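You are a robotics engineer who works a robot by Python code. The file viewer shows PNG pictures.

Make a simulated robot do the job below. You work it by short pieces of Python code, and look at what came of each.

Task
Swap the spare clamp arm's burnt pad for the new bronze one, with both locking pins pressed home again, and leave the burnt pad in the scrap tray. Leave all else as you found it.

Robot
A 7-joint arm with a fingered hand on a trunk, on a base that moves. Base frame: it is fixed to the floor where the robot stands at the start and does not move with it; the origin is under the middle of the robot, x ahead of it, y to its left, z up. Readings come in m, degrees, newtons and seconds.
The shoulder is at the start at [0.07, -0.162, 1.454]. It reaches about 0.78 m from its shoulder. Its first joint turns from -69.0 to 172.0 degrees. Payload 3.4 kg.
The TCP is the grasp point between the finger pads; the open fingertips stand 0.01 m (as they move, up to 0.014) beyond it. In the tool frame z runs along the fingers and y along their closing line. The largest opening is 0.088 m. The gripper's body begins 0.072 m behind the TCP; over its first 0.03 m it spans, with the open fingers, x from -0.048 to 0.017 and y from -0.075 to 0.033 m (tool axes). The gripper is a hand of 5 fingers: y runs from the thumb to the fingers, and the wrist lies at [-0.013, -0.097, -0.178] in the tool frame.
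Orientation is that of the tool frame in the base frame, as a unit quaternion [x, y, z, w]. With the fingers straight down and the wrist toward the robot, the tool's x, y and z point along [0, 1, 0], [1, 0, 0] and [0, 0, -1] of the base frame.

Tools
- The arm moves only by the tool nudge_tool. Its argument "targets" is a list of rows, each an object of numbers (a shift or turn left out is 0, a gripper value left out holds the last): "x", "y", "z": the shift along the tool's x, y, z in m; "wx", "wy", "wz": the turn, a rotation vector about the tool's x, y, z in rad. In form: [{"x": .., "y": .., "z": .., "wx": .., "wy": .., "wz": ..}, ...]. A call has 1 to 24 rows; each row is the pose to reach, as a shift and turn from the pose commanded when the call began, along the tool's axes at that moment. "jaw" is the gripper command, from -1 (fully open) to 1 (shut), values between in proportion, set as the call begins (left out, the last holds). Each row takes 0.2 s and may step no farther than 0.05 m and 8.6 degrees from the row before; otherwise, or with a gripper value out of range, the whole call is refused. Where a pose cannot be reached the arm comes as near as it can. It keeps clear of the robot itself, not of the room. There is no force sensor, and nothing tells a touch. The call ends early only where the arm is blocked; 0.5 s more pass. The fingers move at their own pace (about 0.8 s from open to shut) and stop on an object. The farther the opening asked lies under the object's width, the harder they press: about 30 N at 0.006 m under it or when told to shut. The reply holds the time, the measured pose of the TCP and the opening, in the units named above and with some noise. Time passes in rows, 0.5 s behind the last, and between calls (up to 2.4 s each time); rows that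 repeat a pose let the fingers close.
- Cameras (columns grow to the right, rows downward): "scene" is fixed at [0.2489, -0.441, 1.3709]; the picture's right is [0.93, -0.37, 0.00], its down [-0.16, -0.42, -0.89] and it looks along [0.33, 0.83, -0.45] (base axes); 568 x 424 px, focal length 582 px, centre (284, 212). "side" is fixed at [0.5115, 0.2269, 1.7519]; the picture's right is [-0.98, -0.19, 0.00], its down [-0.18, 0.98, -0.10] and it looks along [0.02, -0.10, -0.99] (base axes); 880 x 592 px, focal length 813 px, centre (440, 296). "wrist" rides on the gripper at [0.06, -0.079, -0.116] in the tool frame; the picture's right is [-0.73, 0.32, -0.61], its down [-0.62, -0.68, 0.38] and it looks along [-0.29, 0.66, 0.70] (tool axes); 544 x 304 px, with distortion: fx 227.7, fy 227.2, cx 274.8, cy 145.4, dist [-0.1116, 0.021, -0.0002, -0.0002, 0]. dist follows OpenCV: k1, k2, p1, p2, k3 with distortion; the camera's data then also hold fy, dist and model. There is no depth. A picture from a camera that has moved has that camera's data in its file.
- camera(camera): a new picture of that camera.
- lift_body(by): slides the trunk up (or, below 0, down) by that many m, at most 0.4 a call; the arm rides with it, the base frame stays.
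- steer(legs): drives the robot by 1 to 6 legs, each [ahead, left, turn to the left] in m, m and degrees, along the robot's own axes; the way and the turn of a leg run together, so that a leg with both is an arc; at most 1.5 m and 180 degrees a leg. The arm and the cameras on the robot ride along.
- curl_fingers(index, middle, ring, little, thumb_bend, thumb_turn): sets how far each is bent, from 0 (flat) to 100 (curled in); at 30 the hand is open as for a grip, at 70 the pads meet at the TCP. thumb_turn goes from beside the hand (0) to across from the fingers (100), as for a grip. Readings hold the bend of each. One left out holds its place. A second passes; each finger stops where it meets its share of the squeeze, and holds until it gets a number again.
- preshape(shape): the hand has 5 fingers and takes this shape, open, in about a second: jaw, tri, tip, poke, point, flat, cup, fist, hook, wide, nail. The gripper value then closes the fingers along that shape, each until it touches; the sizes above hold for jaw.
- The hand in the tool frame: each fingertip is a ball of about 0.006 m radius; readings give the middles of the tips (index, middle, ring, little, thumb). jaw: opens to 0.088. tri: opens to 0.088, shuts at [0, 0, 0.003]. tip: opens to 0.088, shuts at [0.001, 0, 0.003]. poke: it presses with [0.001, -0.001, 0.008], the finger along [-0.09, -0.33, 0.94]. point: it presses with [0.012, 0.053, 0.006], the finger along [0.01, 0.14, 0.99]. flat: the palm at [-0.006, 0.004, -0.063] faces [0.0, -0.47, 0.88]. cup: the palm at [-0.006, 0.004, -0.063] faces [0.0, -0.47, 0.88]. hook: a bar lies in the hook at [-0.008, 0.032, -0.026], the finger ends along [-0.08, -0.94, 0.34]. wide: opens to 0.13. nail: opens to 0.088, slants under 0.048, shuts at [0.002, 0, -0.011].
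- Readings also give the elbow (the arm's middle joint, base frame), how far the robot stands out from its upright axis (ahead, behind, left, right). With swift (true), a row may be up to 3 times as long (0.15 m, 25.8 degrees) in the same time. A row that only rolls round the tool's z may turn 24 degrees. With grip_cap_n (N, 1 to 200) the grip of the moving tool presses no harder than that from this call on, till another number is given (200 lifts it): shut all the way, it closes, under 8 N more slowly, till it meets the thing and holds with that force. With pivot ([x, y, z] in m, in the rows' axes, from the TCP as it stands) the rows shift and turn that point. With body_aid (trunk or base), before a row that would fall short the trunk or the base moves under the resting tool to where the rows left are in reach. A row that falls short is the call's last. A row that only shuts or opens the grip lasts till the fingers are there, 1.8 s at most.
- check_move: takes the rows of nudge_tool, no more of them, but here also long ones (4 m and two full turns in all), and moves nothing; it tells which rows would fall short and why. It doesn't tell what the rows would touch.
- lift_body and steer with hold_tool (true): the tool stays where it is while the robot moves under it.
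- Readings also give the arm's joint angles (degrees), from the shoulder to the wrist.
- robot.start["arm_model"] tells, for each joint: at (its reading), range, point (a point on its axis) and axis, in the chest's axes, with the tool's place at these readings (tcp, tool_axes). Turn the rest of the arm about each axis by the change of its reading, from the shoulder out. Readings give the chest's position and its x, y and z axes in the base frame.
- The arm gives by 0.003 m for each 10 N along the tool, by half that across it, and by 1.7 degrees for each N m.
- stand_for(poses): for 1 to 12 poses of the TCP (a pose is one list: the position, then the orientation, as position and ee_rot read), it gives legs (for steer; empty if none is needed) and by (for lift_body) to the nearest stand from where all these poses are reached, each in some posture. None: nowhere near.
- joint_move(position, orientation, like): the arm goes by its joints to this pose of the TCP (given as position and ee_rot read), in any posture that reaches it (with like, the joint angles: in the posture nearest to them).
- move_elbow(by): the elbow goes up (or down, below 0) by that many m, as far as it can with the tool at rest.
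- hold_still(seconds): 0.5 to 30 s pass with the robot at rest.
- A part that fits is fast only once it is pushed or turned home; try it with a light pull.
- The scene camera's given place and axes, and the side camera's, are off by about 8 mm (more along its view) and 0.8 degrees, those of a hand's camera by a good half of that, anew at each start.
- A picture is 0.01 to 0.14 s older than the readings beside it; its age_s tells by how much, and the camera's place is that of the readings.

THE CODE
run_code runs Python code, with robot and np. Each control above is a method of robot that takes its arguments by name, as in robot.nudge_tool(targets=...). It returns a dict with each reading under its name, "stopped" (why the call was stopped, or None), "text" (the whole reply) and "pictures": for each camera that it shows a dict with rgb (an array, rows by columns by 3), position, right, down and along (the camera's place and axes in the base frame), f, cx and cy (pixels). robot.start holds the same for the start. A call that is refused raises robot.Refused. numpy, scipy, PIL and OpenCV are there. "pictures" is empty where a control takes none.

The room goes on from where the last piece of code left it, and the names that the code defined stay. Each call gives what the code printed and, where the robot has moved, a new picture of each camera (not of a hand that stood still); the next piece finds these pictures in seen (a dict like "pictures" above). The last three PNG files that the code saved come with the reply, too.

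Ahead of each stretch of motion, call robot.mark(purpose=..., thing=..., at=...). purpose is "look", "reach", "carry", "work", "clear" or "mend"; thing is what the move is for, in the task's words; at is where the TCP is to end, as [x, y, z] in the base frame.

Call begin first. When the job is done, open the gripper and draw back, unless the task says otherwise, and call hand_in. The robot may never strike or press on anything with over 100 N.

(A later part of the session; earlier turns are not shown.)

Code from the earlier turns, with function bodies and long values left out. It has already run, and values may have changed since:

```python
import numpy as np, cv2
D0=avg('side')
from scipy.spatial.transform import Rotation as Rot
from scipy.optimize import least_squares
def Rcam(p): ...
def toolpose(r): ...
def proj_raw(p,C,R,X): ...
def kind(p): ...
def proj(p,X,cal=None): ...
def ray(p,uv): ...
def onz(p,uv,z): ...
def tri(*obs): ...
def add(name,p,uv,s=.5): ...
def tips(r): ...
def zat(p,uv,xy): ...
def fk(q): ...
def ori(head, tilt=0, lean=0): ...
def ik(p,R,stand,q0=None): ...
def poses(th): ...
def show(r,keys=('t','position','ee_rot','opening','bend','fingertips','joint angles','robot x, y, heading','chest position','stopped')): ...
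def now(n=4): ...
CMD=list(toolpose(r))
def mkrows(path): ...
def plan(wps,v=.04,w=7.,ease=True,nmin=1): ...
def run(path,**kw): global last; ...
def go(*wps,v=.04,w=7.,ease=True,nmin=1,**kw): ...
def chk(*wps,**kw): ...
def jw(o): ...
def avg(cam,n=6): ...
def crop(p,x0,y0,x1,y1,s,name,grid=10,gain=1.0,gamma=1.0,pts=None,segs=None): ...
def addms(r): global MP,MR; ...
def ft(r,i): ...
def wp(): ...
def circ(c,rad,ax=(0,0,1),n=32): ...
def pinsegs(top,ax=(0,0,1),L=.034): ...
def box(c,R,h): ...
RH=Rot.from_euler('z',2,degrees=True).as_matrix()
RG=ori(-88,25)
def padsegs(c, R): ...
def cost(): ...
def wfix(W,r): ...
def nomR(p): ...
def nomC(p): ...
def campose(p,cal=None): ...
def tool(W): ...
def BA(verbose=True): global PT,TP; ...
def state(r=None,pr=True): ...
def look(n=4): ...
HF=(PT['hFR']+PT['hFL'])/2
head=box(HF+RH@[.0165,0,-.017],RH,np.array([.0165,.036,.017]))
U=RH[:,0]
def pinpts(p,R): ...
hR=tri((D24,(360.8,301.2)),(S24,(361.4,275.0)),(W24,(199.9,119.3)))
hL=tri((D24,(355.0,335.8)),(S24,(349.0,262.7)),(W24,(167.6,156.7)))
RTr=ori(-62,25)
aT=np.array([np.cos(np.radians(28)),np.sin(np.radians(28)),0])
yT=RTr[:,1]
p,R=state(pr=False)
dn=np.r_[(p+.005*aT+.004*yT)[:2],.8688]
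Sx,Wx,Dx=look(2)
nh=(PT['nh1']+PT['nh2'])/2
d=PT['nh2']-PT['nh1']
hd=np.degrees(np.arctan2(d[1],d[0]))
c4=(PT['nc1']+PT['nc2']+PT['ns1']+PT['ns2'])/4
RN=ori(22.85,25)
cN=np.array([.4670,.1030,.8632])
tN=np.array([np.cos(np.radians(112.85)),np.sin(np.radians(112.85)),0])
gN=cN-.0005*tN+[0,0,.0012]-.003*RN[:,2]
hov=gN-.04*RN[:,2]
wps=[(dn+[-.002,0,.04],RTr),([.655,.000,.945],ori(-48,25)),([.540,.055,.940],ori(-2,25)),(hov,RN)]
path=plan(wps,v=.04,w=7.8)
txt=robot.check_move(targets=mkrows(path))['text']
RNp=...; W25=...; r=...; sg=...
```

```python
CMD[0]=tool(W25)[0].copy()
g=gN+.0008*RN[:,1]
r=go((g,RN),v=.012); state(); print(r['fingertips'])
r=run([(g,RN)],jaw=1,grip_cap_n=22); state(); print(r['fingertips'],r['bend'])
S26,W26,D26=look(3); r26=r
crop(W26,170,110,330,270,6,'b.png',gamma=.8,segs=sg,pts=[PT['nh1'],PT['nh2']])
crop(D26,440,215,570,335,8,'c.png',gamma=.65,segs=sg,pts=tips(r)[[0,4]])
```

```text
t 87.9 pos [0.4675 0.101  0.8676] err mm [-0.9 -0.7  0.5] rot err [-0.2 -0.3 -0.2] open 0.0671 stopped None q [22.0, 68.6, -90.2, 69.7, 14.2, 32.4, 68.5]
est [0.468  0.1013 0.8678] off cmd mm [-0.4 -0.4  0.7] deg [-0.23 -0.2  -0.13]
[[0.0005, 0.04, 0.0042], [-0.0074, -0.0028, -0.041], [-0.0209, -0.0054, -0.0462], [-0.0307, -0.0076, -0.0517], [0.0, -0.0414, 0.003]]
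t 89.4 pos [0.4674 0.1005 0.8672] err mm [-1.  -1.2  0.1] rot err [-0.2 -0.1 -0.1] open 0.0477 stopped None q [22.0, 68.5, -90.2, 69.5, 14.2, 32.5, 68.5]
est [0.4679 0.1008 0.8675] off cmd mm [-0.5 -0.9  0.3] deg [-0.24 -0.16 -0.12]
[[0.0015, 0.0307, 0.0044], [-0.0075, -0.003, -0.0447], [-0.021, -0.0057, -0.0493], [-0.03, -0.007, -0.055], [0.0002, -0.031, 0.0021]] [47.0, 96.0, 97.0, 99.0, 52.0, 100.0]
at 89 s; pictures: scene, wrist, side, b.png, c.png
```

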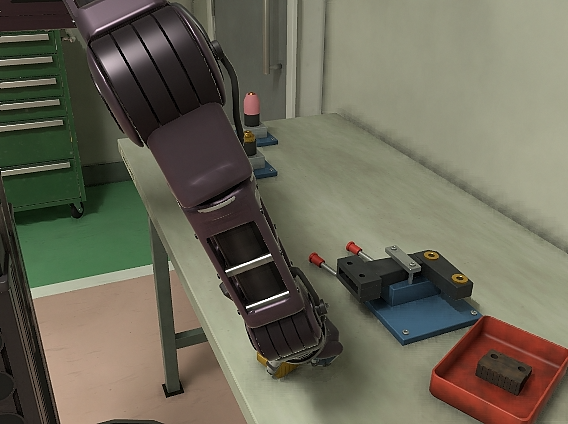

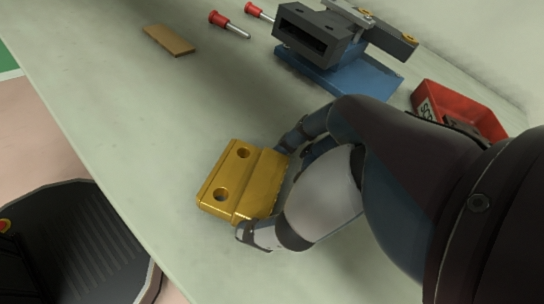

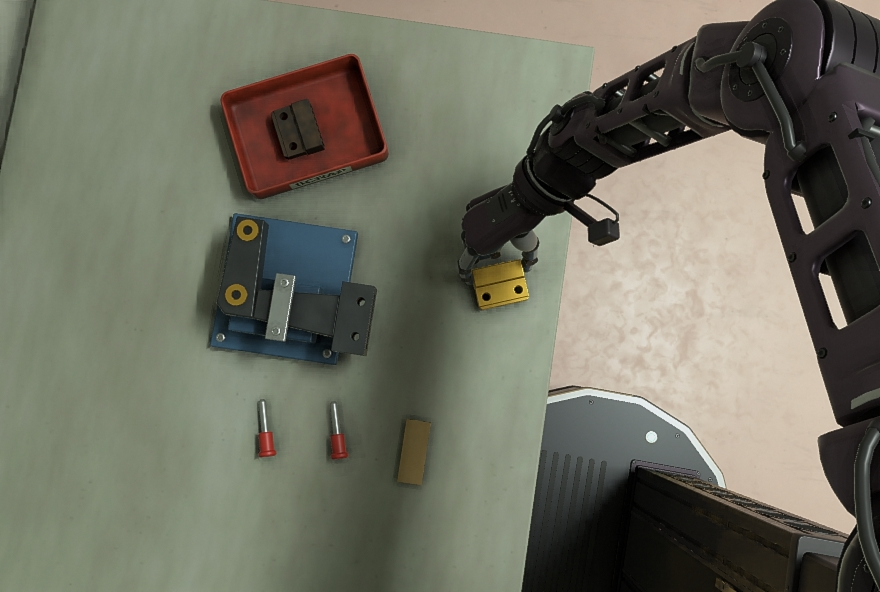

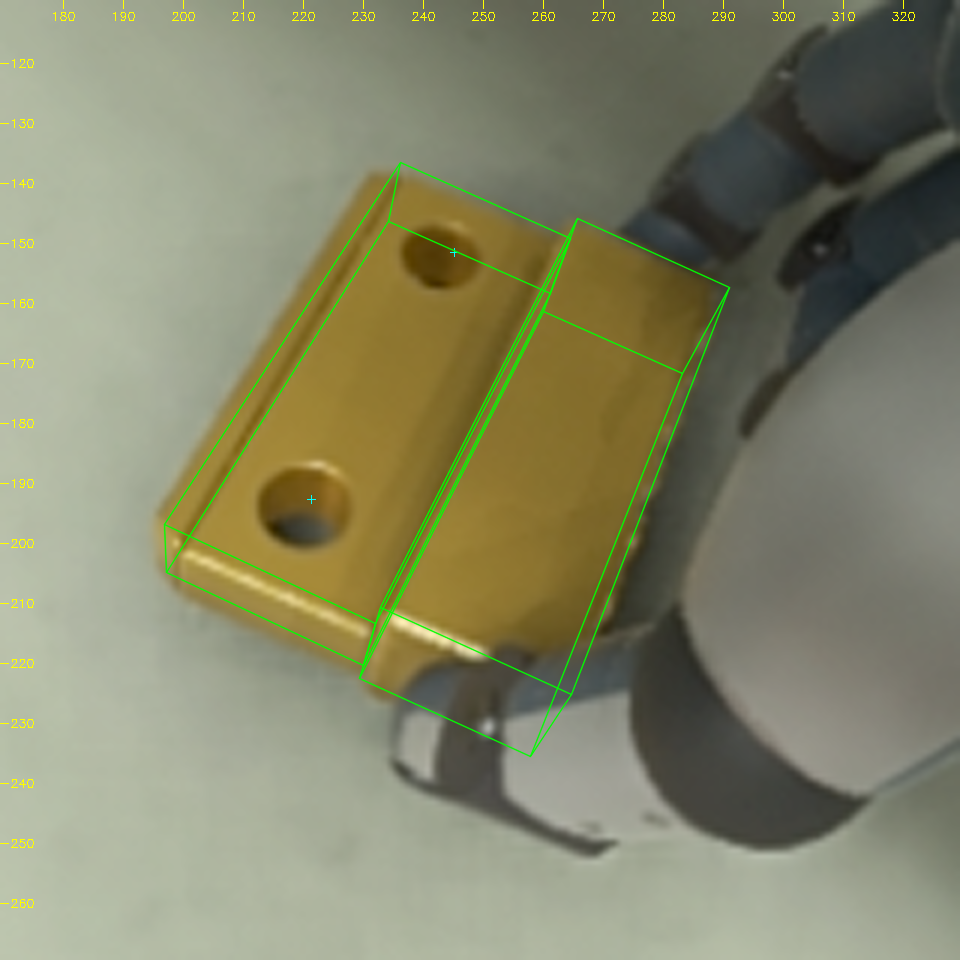

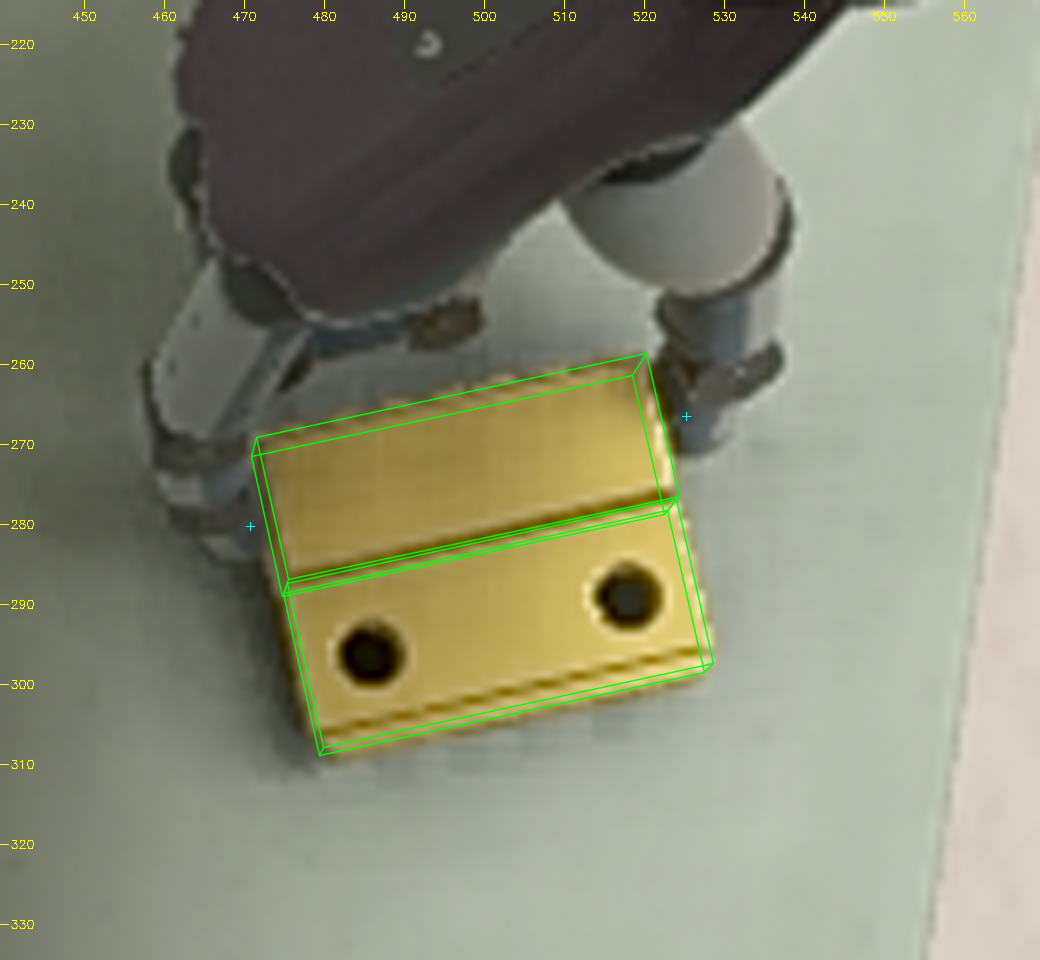

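```python
pT,RT=tool(W26); pT=pT+[0,0,0]
relp=RT.T@(cN-pT); relR=RT.T@RNp
HM=(hR+hL+np.r_[PT['pinR'][:2],.9242]+np.r_[PT['pinL'][:2],.9242])/4; print(HM)
seat=np.r_[HM[:2],.9070]-.0215*U; print(seat)
RI=RH@relR.T; pI=seat-RI@relp; print(pI,np.degrees(Rot.from_matrix(RI@RG.T).as_rotvec()))
CMD[0]=pT.copy()
pre=pI-.037*U
wps=[([.470,.104,.895],ori(17,25)),([.495,.140,.918],ori(-30,25)),([.522,.175,.914],ori(-76,25)),(pre,RG)]
path=plan(wps,v=.03,w=7.5); print(len(path))
txt=robot.check_move(targets=mkrows(path))['text']; print(txt)
robot.mark(purpose='carry',thing='new bronze pad',at=list(pI))
if txt.startswith('every'):
    r=run(path); state(); print(r['fingertips'])
    S27,W27,D27=look(5); r27=r
    p,R=tool(W27); sg=padsegs(p+R@relp,R@relR)+head
    crop(S27,290,235,400,325,10,'a.png',gamma=.65)
    crop(W27,150,90,310,250,7,'b.png',gamma=.7)
    crop(D27,325,270,445,380,9,'c.png',gamma=.65)
```

```text
[0.60115498 0.18299147 0.92405373]
[0.57966808 0.18224113 0.907     ]
[0.57723831 0.18216565 0.91125017] [-0.06388139  0.28119727 -0.12119152]
17
every row is in reach
fingertips at the last pose, as now bent (base frame): [[0.545, 0.15, 0.908], [0.515, 0.183, 0.947], [0.501, 0.185, 0.946], [0.49, 0.186, 0.947], [0.54, 0.212, 0.908]]
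t 93.3 pos [0.541  0.1787 0.9101] err mm [ 0.7 -2.2 -1.2] rot err [ 0.2  0.2 -0.1] open 0.0444 stopped None q [-16.0, 19.3, -15.4, 108.4, 150.1, 81.0, -58.1]
est [0.5408 0.1792 0.9103] off cmd mm [ 0.5 -1.7 -0.9] deg [-0.04  0.03 -0.32]
[[0.0006, 0.0317, 0.0041], [-0.0074, -0.0021, -0.0491], [-0.0203, -0.0043, -0.0553], [-0.0317, -0.005, -0.059], [0.0011, -0.0311, 0.0031]]
at 93 s; pictures: scene, wrist, side, a.png, b.png, c.png
```

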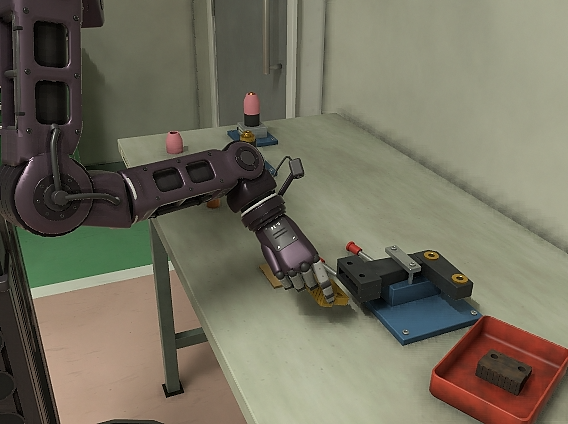

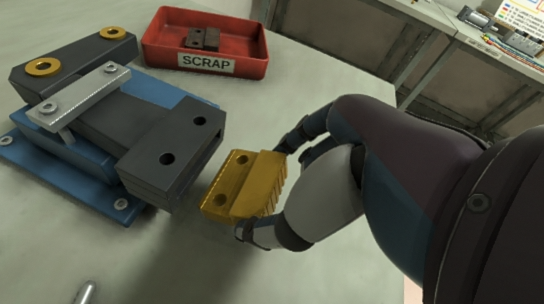

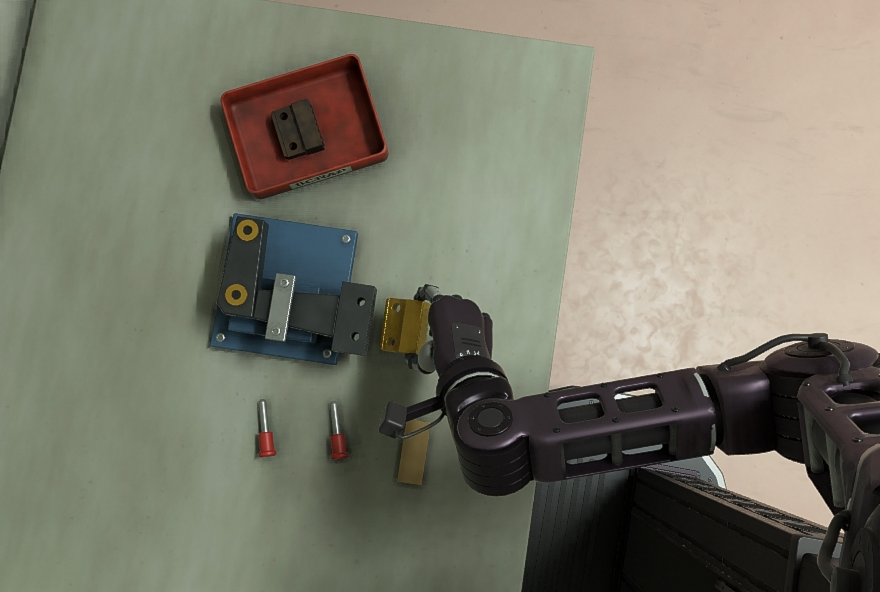

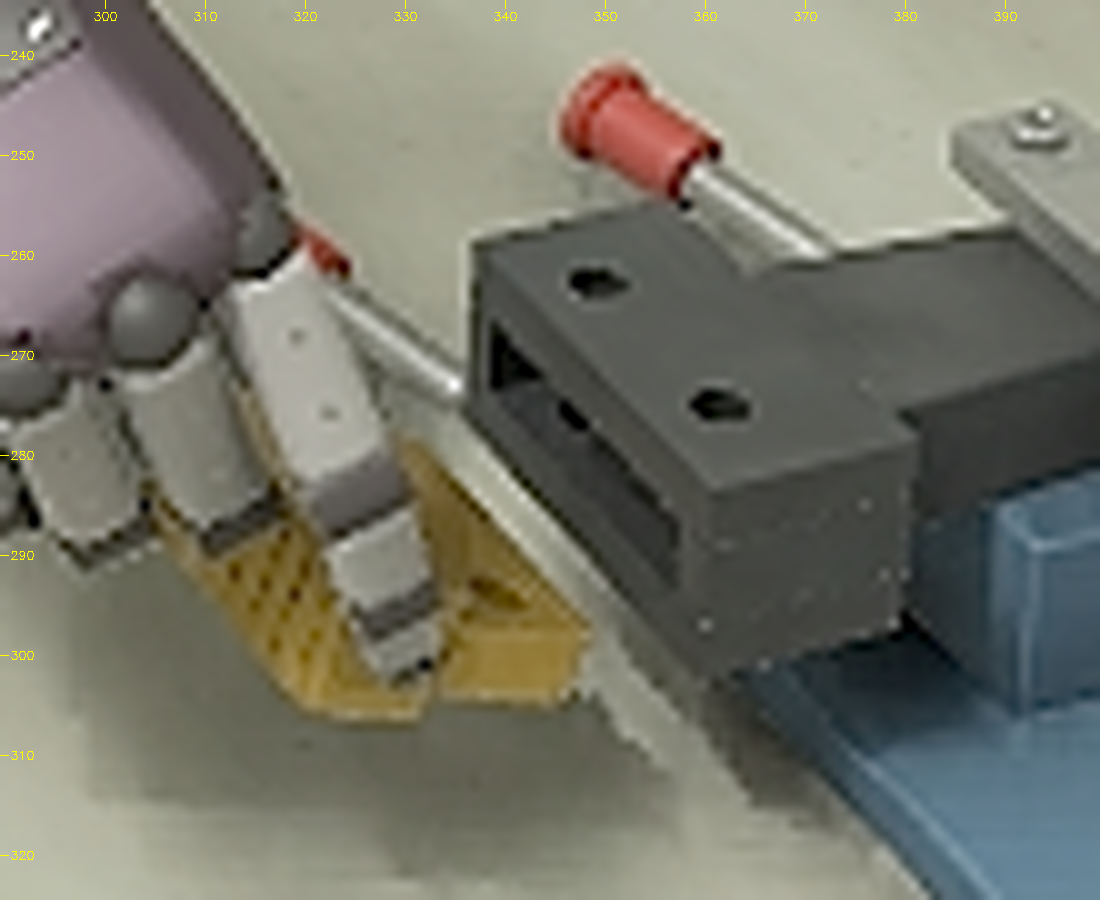

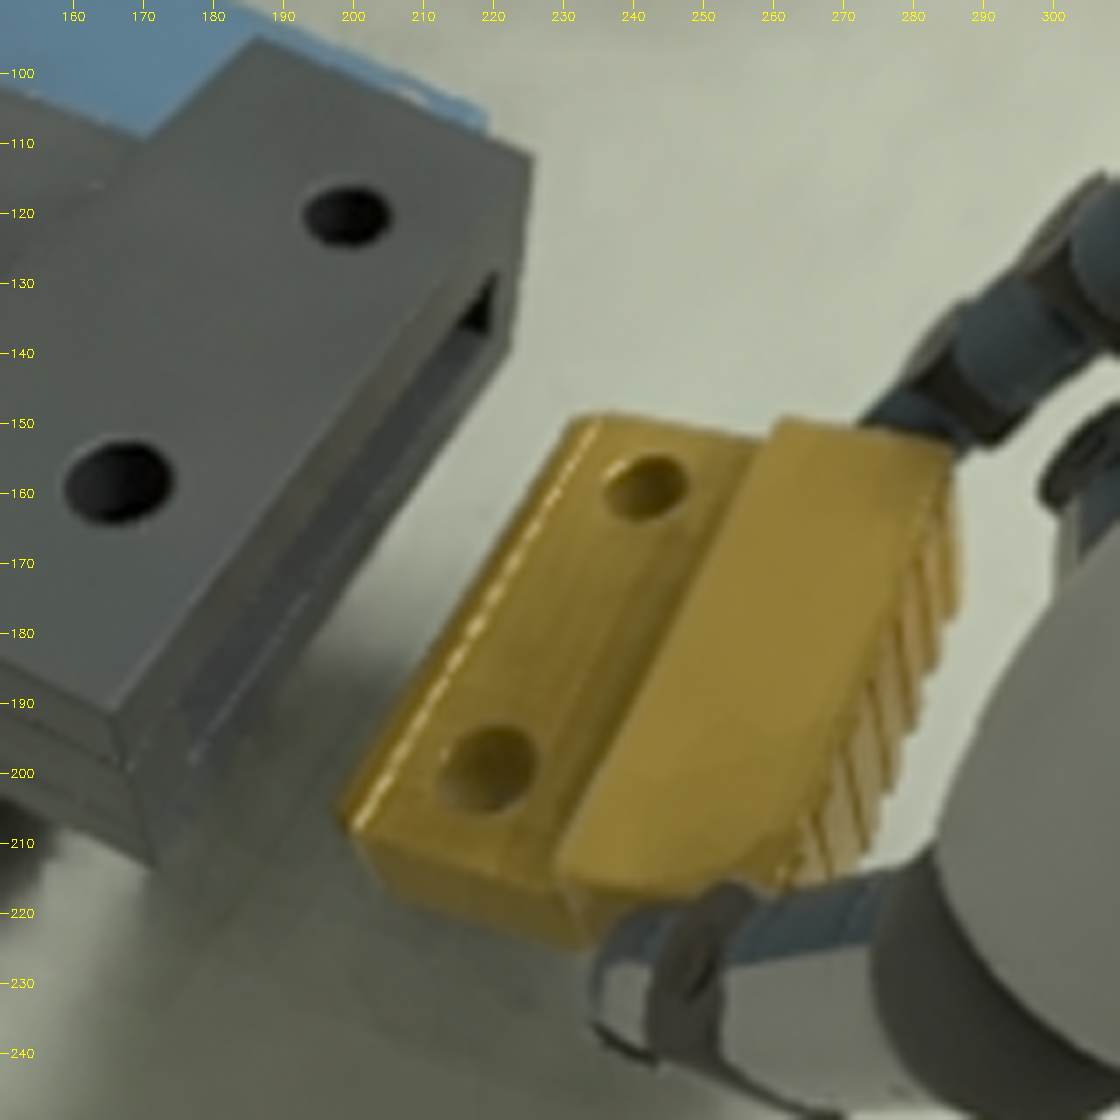

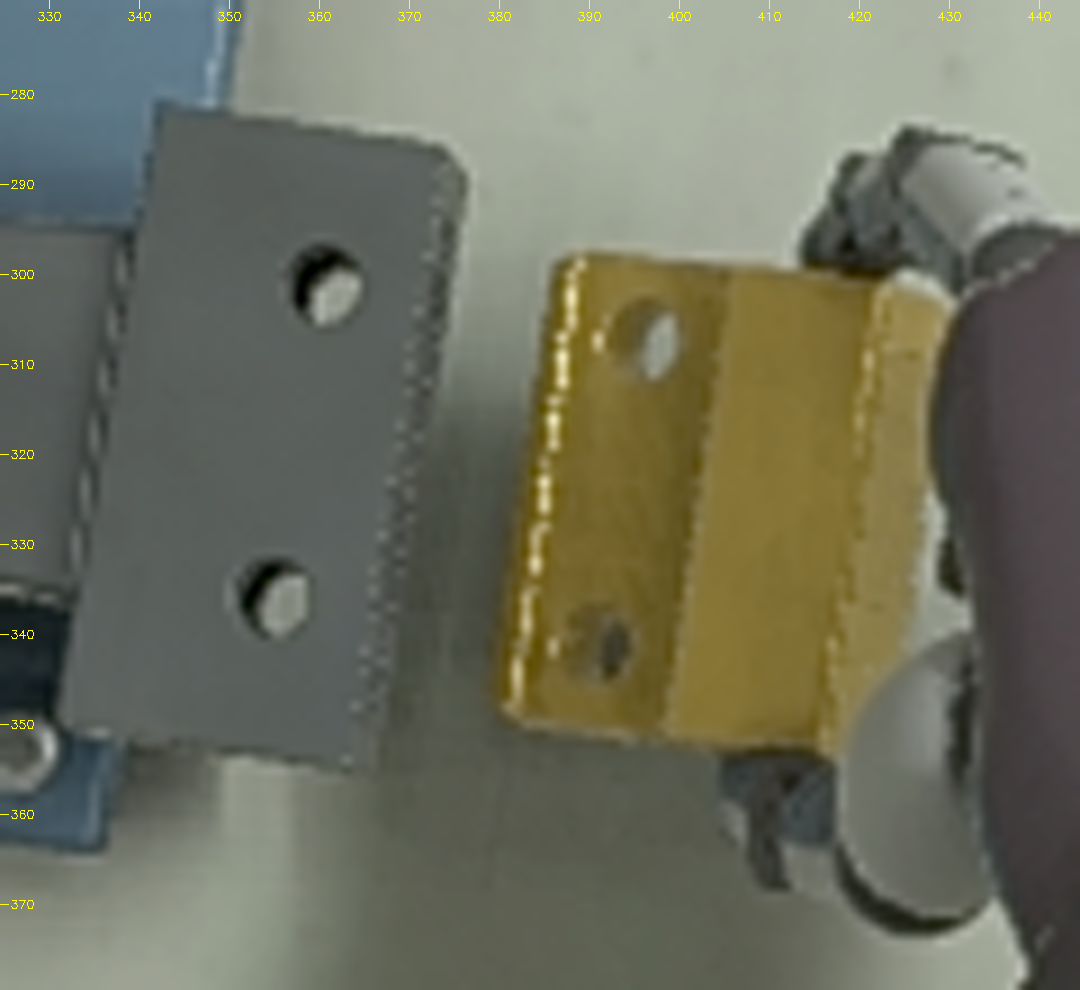

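```python
MOD={n:RNp.T@(PT[n]-cN) for n in ('nh1','nh2','nc1','nc2','ns1','ns2')}; print({k:np.round(v*1000,1).tolist() for k,v in MOD.items()})
MOD['bf2']=np.array([MOD['nc2'][0],-.0272,-.010]); MOD['bs2']=np.array([MOD['ns2'][0],-.0272,-.010])
def fitpad(obs,c0,R0):
    def f(x):
        R=Rot.from_rotvec(x[3:]).as_matrix()@R0
        return np.concatenate([(proj(p,x[:3]+R@MOD[n])[0]-uv)/s for p,n,uv,s in obs])
    o=least_squares(f,np.r_[c0,0,0,0],loss='soft_l1',x_scale=.01); R=Rot.from_rotvec(o.x[3:]).as_matrix()@R0
    print('centre',np.round(o.x[:3],4),'yaw,pitch(down+),roll',np.round(Rot.from_matrix(R).as_euler('ZYX',degrees=True),1),'res',np.round(o.fun,1).tolist())
    return o.x[:3],R
def pnp(W,obs):
    def f(d):
        W['d']=d; return np.r_[np.concatenate([(proj(W,X)[0]-uv)/.4 for X,uv in obs]),d[:3]/.001,d[3:]/np.radians(.15)]
    o=least_squares(f,np.zeros(6),x_scale=.001); f(o.x); print('wrist pose fix',np.round(o.x[:3]*1000,1),np.round(np.degrees(o.x[3:]),2),'res',np.round(o.fun[:-6]*.4,1).tolist())
HR=np.r_[(hR[:2]+PT['pinR'][:2])/2,.9241]; HL=np.r_[(hL[:2]+PT['pinL'][:2])/2,.9241]
pnp(W27,[(HR,(199.2,120.4)),(HL,(166.5,158.4)),(PT['hFR'],(225.7,112.0)),(PT['hBR'],(186.2,94.6)),(PT['hFL'],(165.5,191.2))])
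obs=[(W27,'nh2',(241.9,159.4),.5),(W27,'nh1',(219.5,199.2),.5),(W27,'ns2',(260.6,149.2),1),(W27,'nc2',(285.6,152.4),1),(W27,'ns1',(228.9,214.1),1),
 (D27,'nh2',(396.1,307.3),.4),(D27,'nh1',(390.9,341.2),.4),(D27,'ns2',(405.9,298.7),.7),(D27,'ns1',(398.7,351.5),.7),(D27,'nc2',(422.3,300.4),.7),(D27,'nc1',(415.8,352.6),.7),
 (S27,'nh2',(338.9,293.7),.4),(S27,'bf2',(320.3,306.3),.6),(S27,'bs2',(331.7,306.3),.6)]
c27,R27=fitpad(obs,pre,RH)
Wn=avg('wrist',4)
def gold(p):
    a=p['rgb'].astype(float); return ((a[...,0]-a[...,2])>45)&(a[...,1]>.65*a[...,0])
def gstat(p,box=(190,130,300,235)):
    m=gold(p)[box[1]:box[3],box[0]:box[2]]; y,x=np.nonzero(m); return len(x),round(x.mean()+box[0],2),round(y.mean()+box[1],2)
print(gstat(W26),gstat(W27),gstat(Wn),robot.camera(camera='wrist')['taken'])
sg=padsegs(c27,R27)+head
crop(S27,290,235,400,325,10,'a.png',gamma=.65,segs=sg)
crop(W27,150,90,310,250,7,'b.png',gamma=.7,segs=sg)
print(r27['text'])
```

```text
{'nh1': [21.6, 18.0, 5.8], 'nh2': [21.6, -18.0, 6.0], 'nc1': [-9.6, 27.1, 10.4], 'nc2': [-9.5, -27.0, 10.0], 'ns1': [8.9, 27.0, 9.9], 'ns2': [9.1, -27.3, 10.1]}
wrist pose fix [ 0.7  0.6 -0. ] [-0.01 -0.04 -0.02] res [0.2, 0.4, 0.7, 0.5, 0.2, -0.4, -0.5, -0.1, -0.6, -0.5]
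centre [0.5439 0.1796 0.904 ] yaw,pitch(down+),roll [ 3.  20.7  0.4] res [-0.3, -0.6, 0.8, 0.6, 0.3, -0.0, -0.7, 1.3, 1.0, -1.2, -1.2, -0.2, -0.2, 0.3, 0.5, 0.3, 0.5, -1.0, 0.5, 0.7, -0.7, 0.6, 1.0, 0.5, 0.0, -1.4, -0.9, 0.2]
(5237, np.float64(242.5), np.float64(182.56)) (4333, np.float64(246.96), np.float64(184.44)) (4300, np.float64(247.09), np.float64(184.34)) 
t: 93.3
position: [0.541, 0.1787, 0.9101]
ee_rot: [0.977, 0.016, 0.215, -0.005]
opening: 0.0444
shape: tip
bend: [47.0, 100.0, 100.0, 100.0, 55.0, 99.0]
fingertips: [[0.0006, 0.0317, 0.0041], [-0.0074, -0.0021, -0.0491], [-0.0203, -0.0043, -0.0553], [-0.0317, -0.005, -0.059], [0.0011, -0.0311, 0.0031]]
joint angles: [-16.0, 19.3, -15.4, 108.4, 150.1, 81.0, -58.1]
elbow: [0.206, 0.1898, 1.1037]
joints allow a turn about the tool's z of: [20.0, -350.0]
trunk travel left (down, up): [-0.882, 0.058]
robot x, y, heading: [0.1867, 0.4483, 0.4]
stands out: [0.364, 0.261, 0.261, 0.323]
chest position: [0.1889, 0.4447, 1.3962]
chest axes: [[1.0, 0.0092, -0.0002], [-0.0092, 1.0, 0.0016], [0.0003, -0.0016, 1.0]]
at 93 s; pictures: a.png, b.png
```

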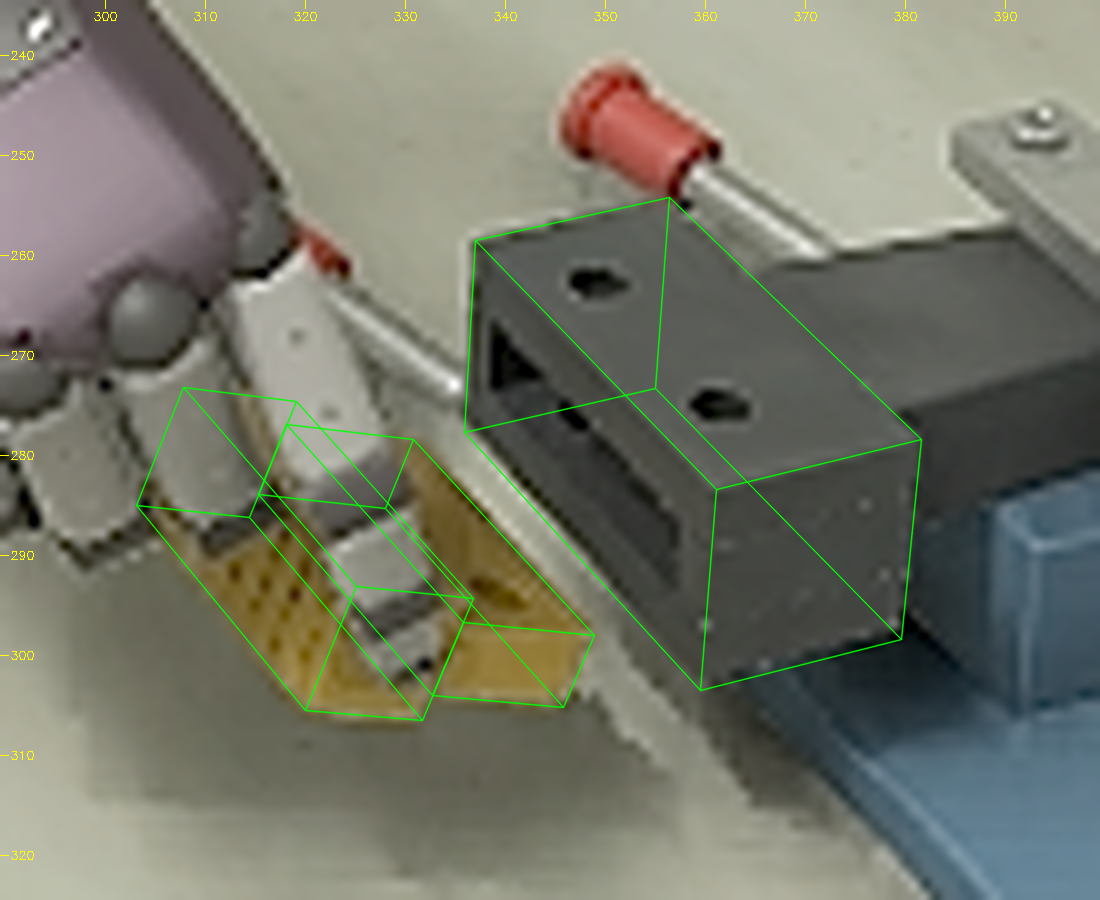

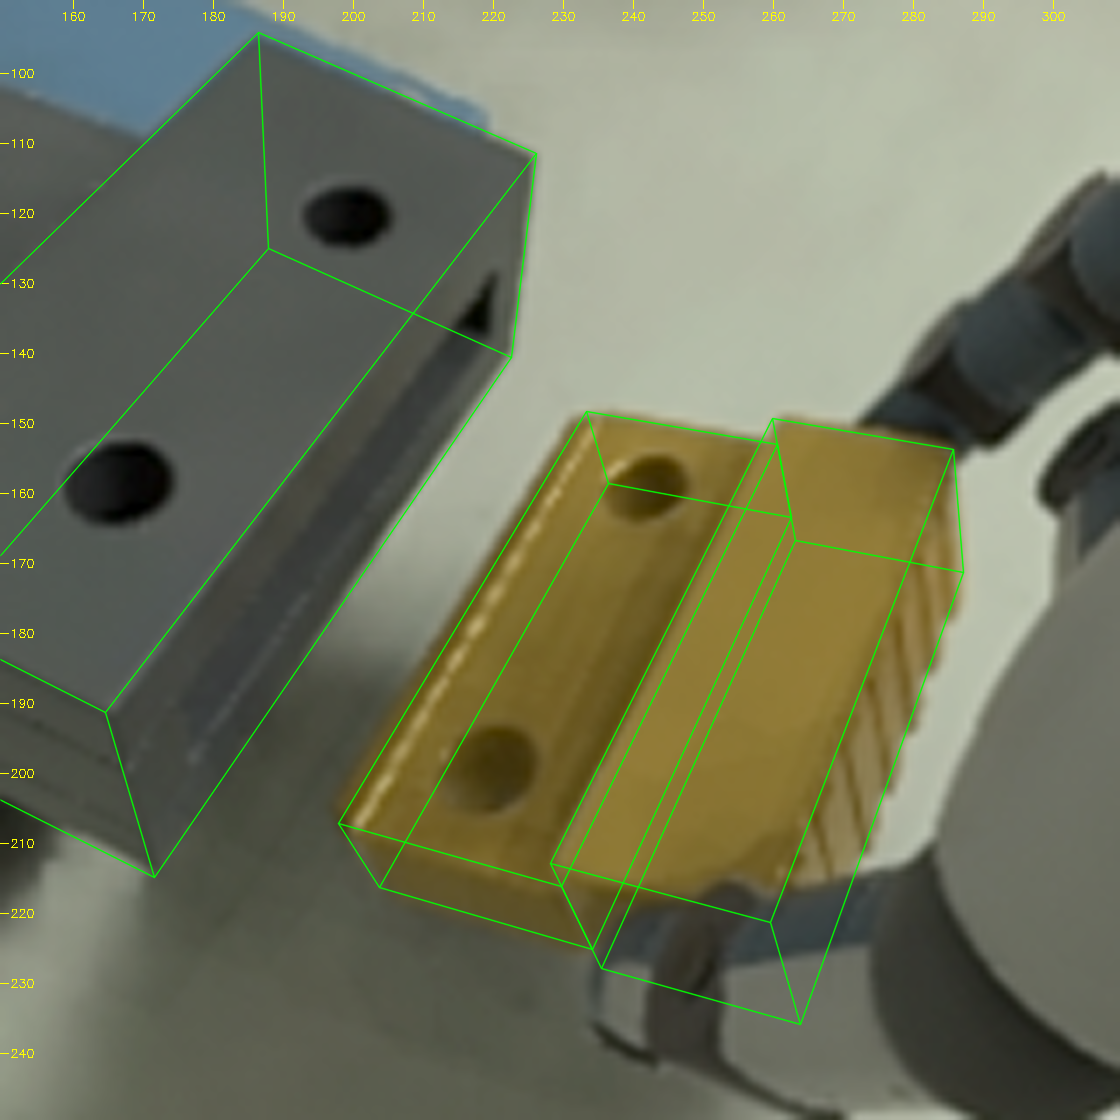

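```python
pT,RT=tool(W27); relp=RT.T@(c27-pT); relR=RT.T@R27
def tool_for(c,pitch=0,yaw=2.):
    Rp=Rot.from_euler('ZYX',[yaw,pitch,0],degrees=True).as_matrix(); R=Rp@relR.T; return c-R@relp,R
CMD[0],CMD[1]=pT.copy(),RT.copy()
p1,R1=tool_for(seat-.029*U,-1.)
path=plan([(p1,R1)],v=.01,w=6,ease=False); print(len(path),p1)
txt=robot.check_move(targets=mkrows(path))['text']; print(txt)
print(robot.check_move(targets=mkrows(path+[(p1+k*.008*U,R1) for k in range(1,5)]))['text'])
if txt.startswith('every'):
    robot.mark(purpose='carry',thing='new bronze pad',at=list(p1+.029*U))
    r=run(path,grip_cap_n=30); state(); print(r['fingertips'],r['bend'])
    S28,W28,D28=look(5); r28=r
    p,R=tool(W28); sg=padsegs(p+R@relp,R@relR)+head
    crop(S28,290,235,400,325,10,'a.png',gamma=.65)
    crop(W28,150,90,310,250,7,'b.png',gamma=.7)
    crop(D28,325,270,445,380,9,'c.png',gamma=.65)
```

```text
4 [0.54613828 0.18147004 0.91196832]
every row is in reach
fingertips at the last pose, as now bent (base frame): [[0.549, 0.151, 0.91], [0.505, 0.184, 0.94], [0.491, 0.185, 0.934], [0.481, 0.185, 0.93], [0.548, 0.213, 0.911]]
every row is in reach
fingertips at the last pose, as now bent (base frame): [[0.581, 0.152, 0.91], [0.537, 0.185, 0.941], [0.523, 0.187, 0.934], [0.513, 0.186, 0.93], [0.58, 0.214, 0.911]]
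t 94.6 pos [0.5433 0.1826 0.9126] err mm [-2.8  1.1  0.6] rot err [-0.  -0.2  0.2] open 0.0409 stopped None q [-24.4, 12.8, -10.6, 104.0, 128.8, 57.3, -36.0]
est [0.5431 0.1825 0.9135] off cmd mm [-3.   1.   1.5] deg [ 0.03 -0.22  0.27]
[[-0.0019, 0.032, 0.0029], [-0.0074, -0.0021, -0.0491], [-0.0203, -0.0043, -0.0553], [-0.0317, -0.005, -0.059], [0.0008, -0.0292, 0.0016]] [46.0, 100.0, 100.0, 100.0, 55.0, 99.0]
at 95 s; pictures: scene, wrist, side, a.png, b.png, c.png
```

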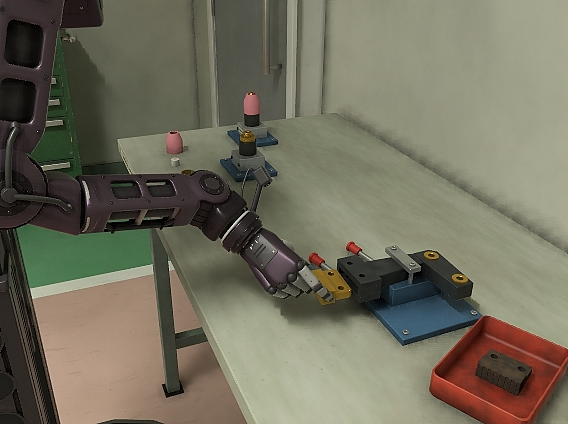

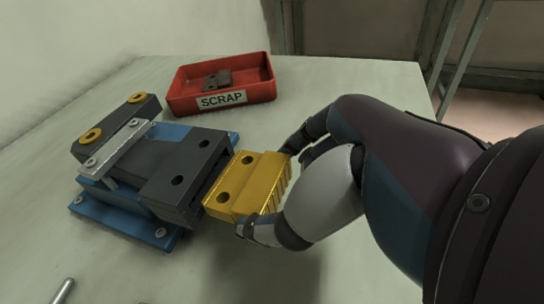

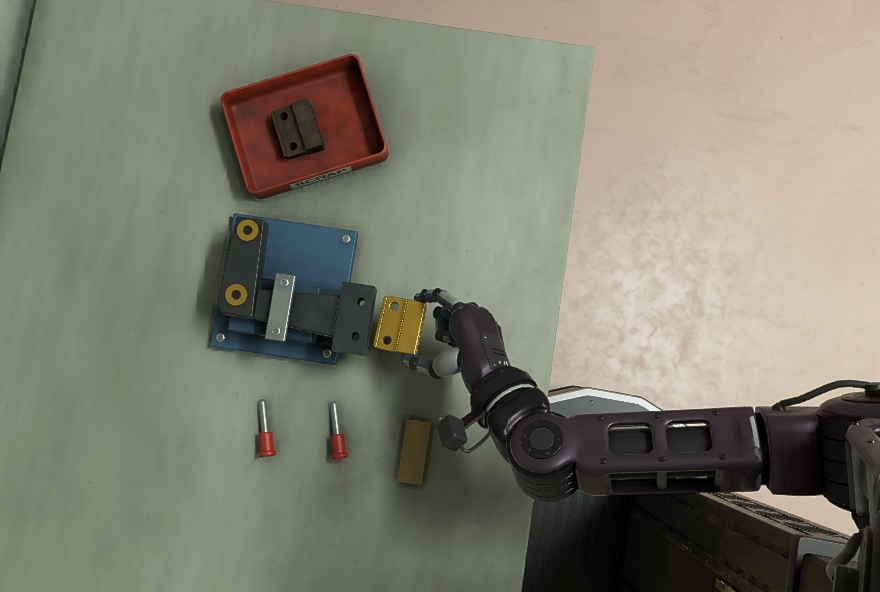

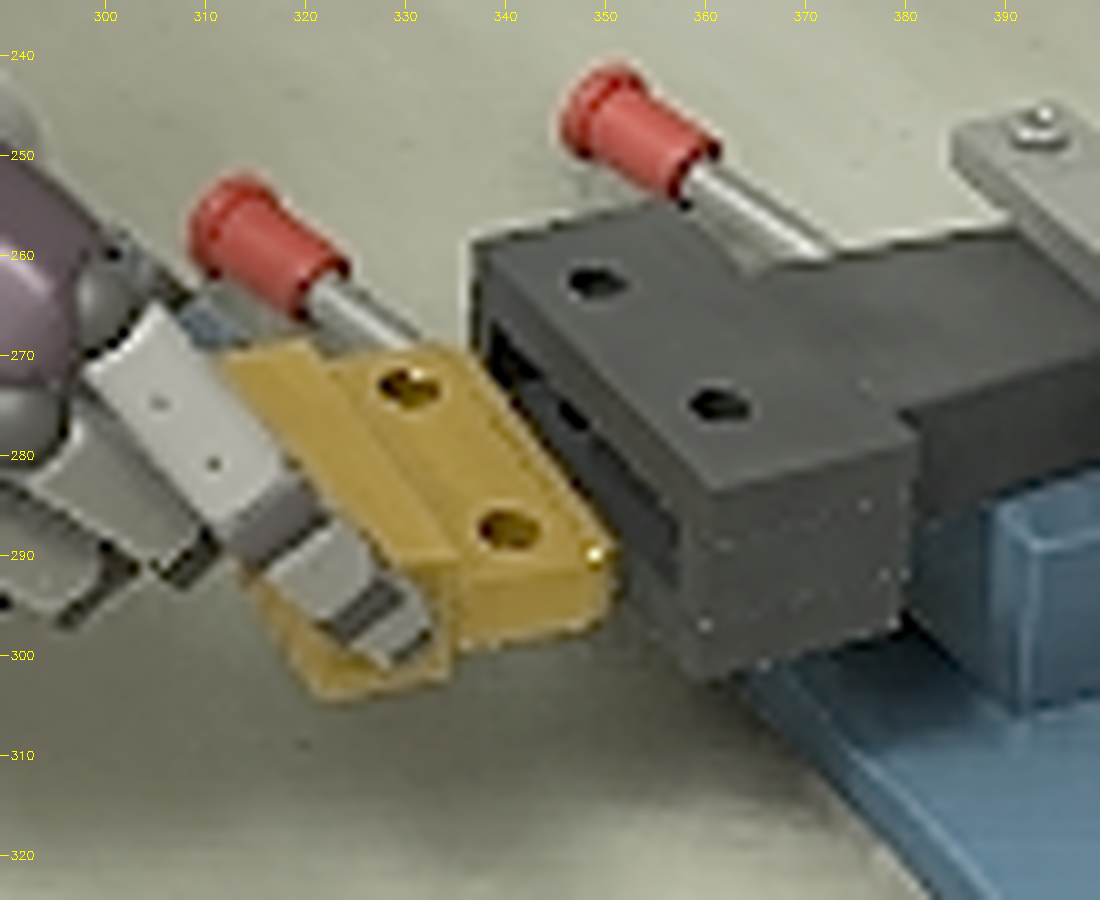

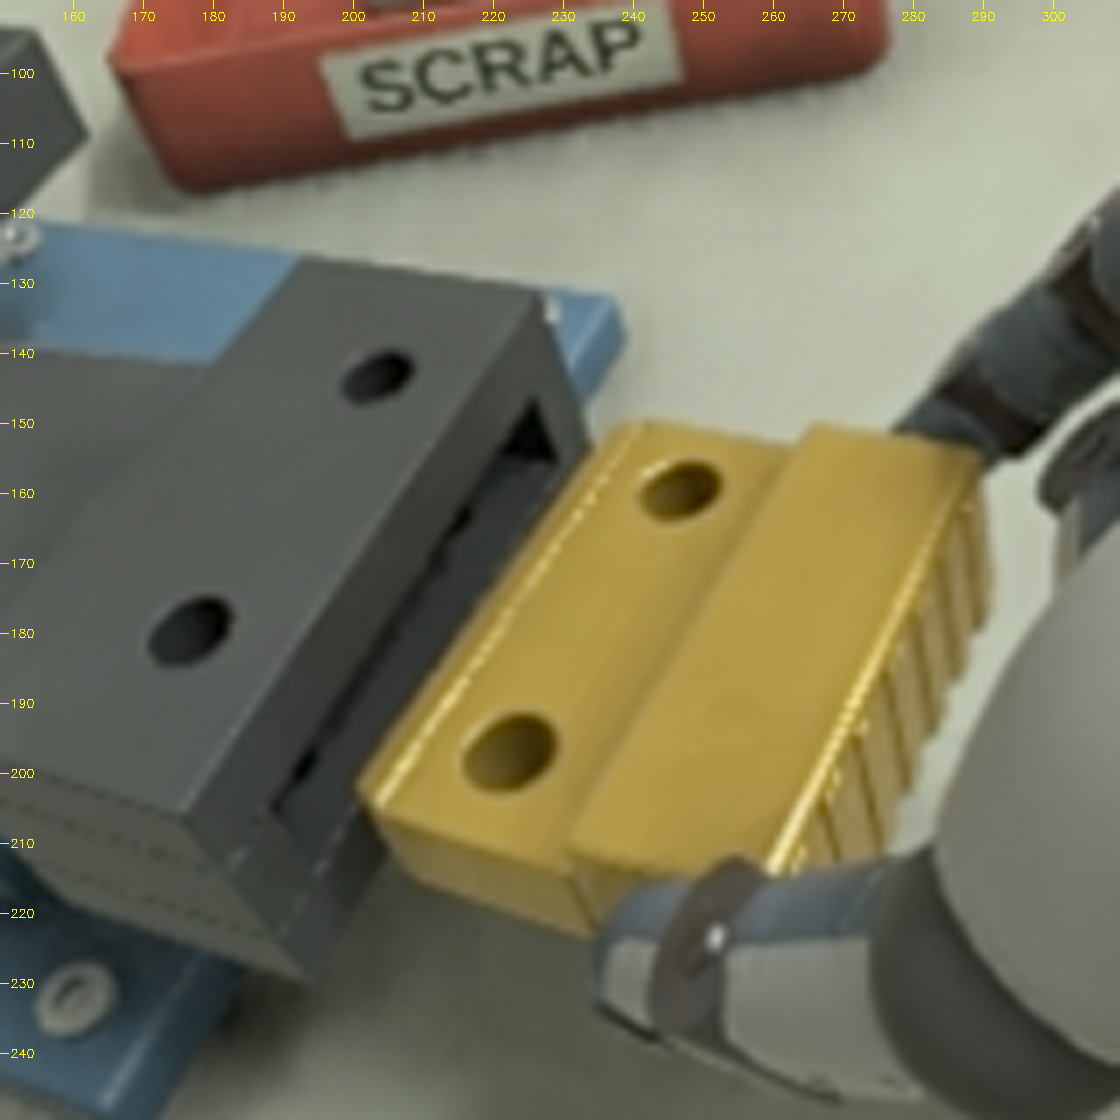

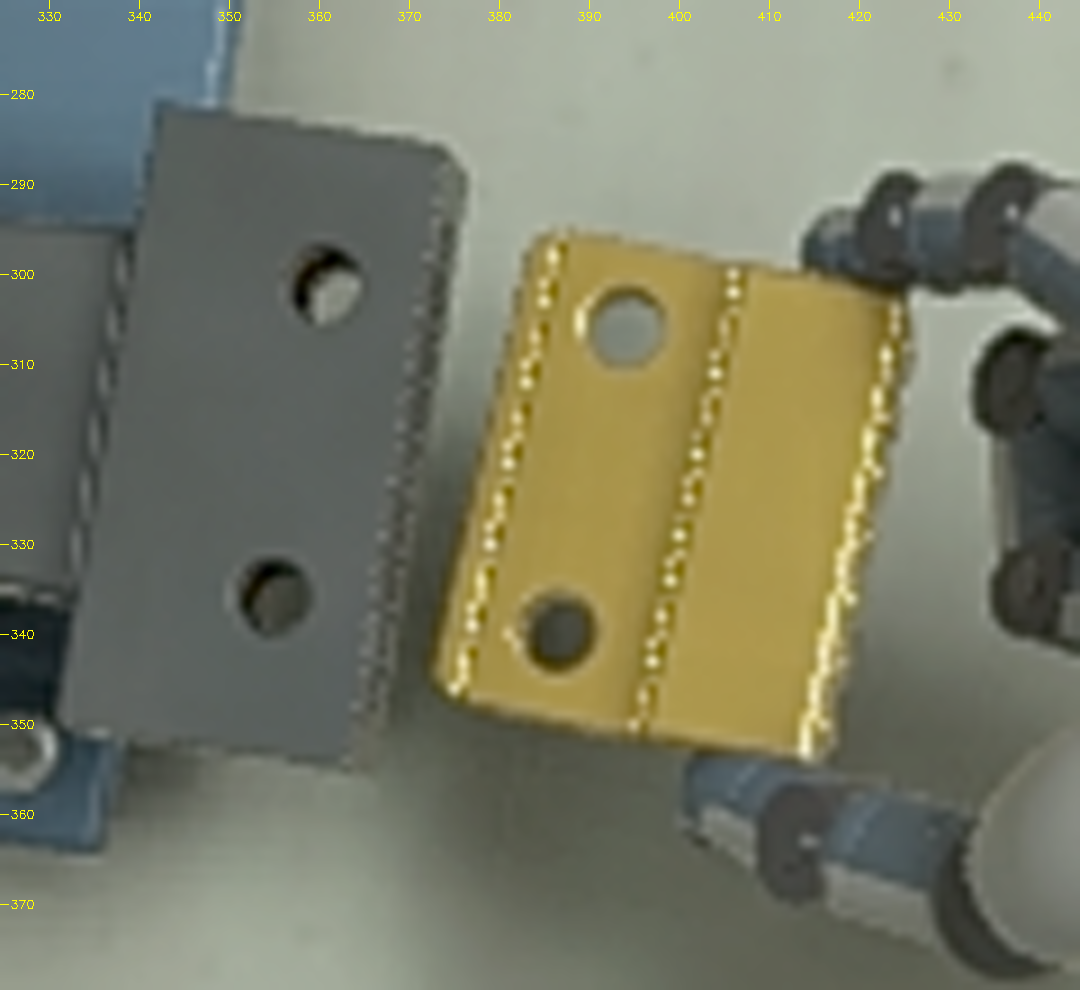

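```python
pnp(W28,[(HR,(203.4,143.4)),(HL,(176.8,179.6)),(PT['hFR'],(226.2,130.9)),(PT['hBR'],(192.4,126.1)),(PT['hFL'],(176.1,206.4)),(PT['psL'],(160.1,231.9))])
obs=[(W28,'nh2',(246.8,159.5),.5),(W28,'nh1',(222.5,196.8),.5),(W28,'ns2',(265.9,150.1),1),(W28,'nc2',(289.9,154.5),1),(W28,'ns1',(230.5,211.2),1),
 (D28,'nh2',(394.1,305.7),.3),(D28,'nh1',(386.4,339.6),.3),(D28,'ns2',(406.4,298.8),.7),(D28,'ns1',(395.2,350.9),.7),(D28,'nc2',(424.8,301.6),.7),(D28,'nc1',(414.1,353.6),.7),
 (S28,'nh2',(340.4,287.4),.3),(S28,'nh1',(330.4,273.2),.3),(S28,'bf2',(321.7,304.2),.6),(S28,'bs2',(334.2,302.5),.6),(S28,'ns1',(320,268.4),.6),(S28,'ns2',(334.8,290.5),.6)]
c28,R28=fitpad(obs,p1,RH)
print('pad in slot frame mm',np.round(RH.T@(c28-seat)*1000,1),'tips in pad frame',np.round((tool(W28)[0]+np.array(r28['fingertips'])[[0,4]]@tool(W28)[1].T-c28)@R28*1000,1))
# slot mouth corners, seen in the wrist and scene pictures, cut with the face plane
def onface(p,uv):
    C,d=ray(p,uv); X=C+d*((HF-C)@U)/(d@U); return np.round(RH.T@(X-seat)*1000,1)
for p,uv in [(W28,(225.6,146.0)),(W28,(229.0,155.5)),(W28,(188.0,204.5)),(W28,(194.5,214.5)),(S28,(338.2,265.8)),(S28,(338.0,273.5)),(S28,(357.5,286.2)),(S28,(357.0,294.0))]: print(onface(p,uv))
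slot=box(seat+.0107*U,RH,np.array([0,.028,.007]))
sg=padsegs(c28,R28)+slot
crop(W28,165,125,295,240,9,'b.png',gamma=.55,segs=sg)
crop(S28,310,255,370,310,16,'a.png',gamma=.55,segs=slot)
```

```text
wrist pose fix [0.8 0.2 0.7] [-0.07  0.01  0.12] res [0.3, 0.4, 0.6, 0.6, 0.2, -0.5, 0.0, 0.2, -0.9, -0.7, -0.3, -0.0]
centre [0.547  0.1813 0.9083] yaw,pitch(down+),roll [-1.3  1.7  3.2] res [0.1, -0.1, 0.1, -0.4, 0.0, 0.0, -0.9, 0.2, 0.2, -2.2, -0.4, 0.3, -0.0, 0.4, 1.6, 0.1, 1.4, -0.8, 0.3, 1.8, -0.3, 0.9, 0.4, 0.2, -0.4, 0.5, 0.2, -0.1, -0.4, -0.9, 0.3, 0.8, 1.0, -0.2]
pad in slot frame mm [-32.7   0.2   1.3] tips in pad frame [[ -1.1 -30.3   3.9]
 [ -2.7  31.    3.5]]
[ 10.7 -28.5   6.8]
[ 10.7 -28.4  -4.4]
[10.7 28.   6.9]
[10.7 28.5 -5.6]
[10.7 31.   7.2]
[10.7 30.2 -6. ]
[ 10.7 -27.3   7. ]
[ 10.7 -27.6  -6.1]
at 95 s; pictures: b.png, a.png
```

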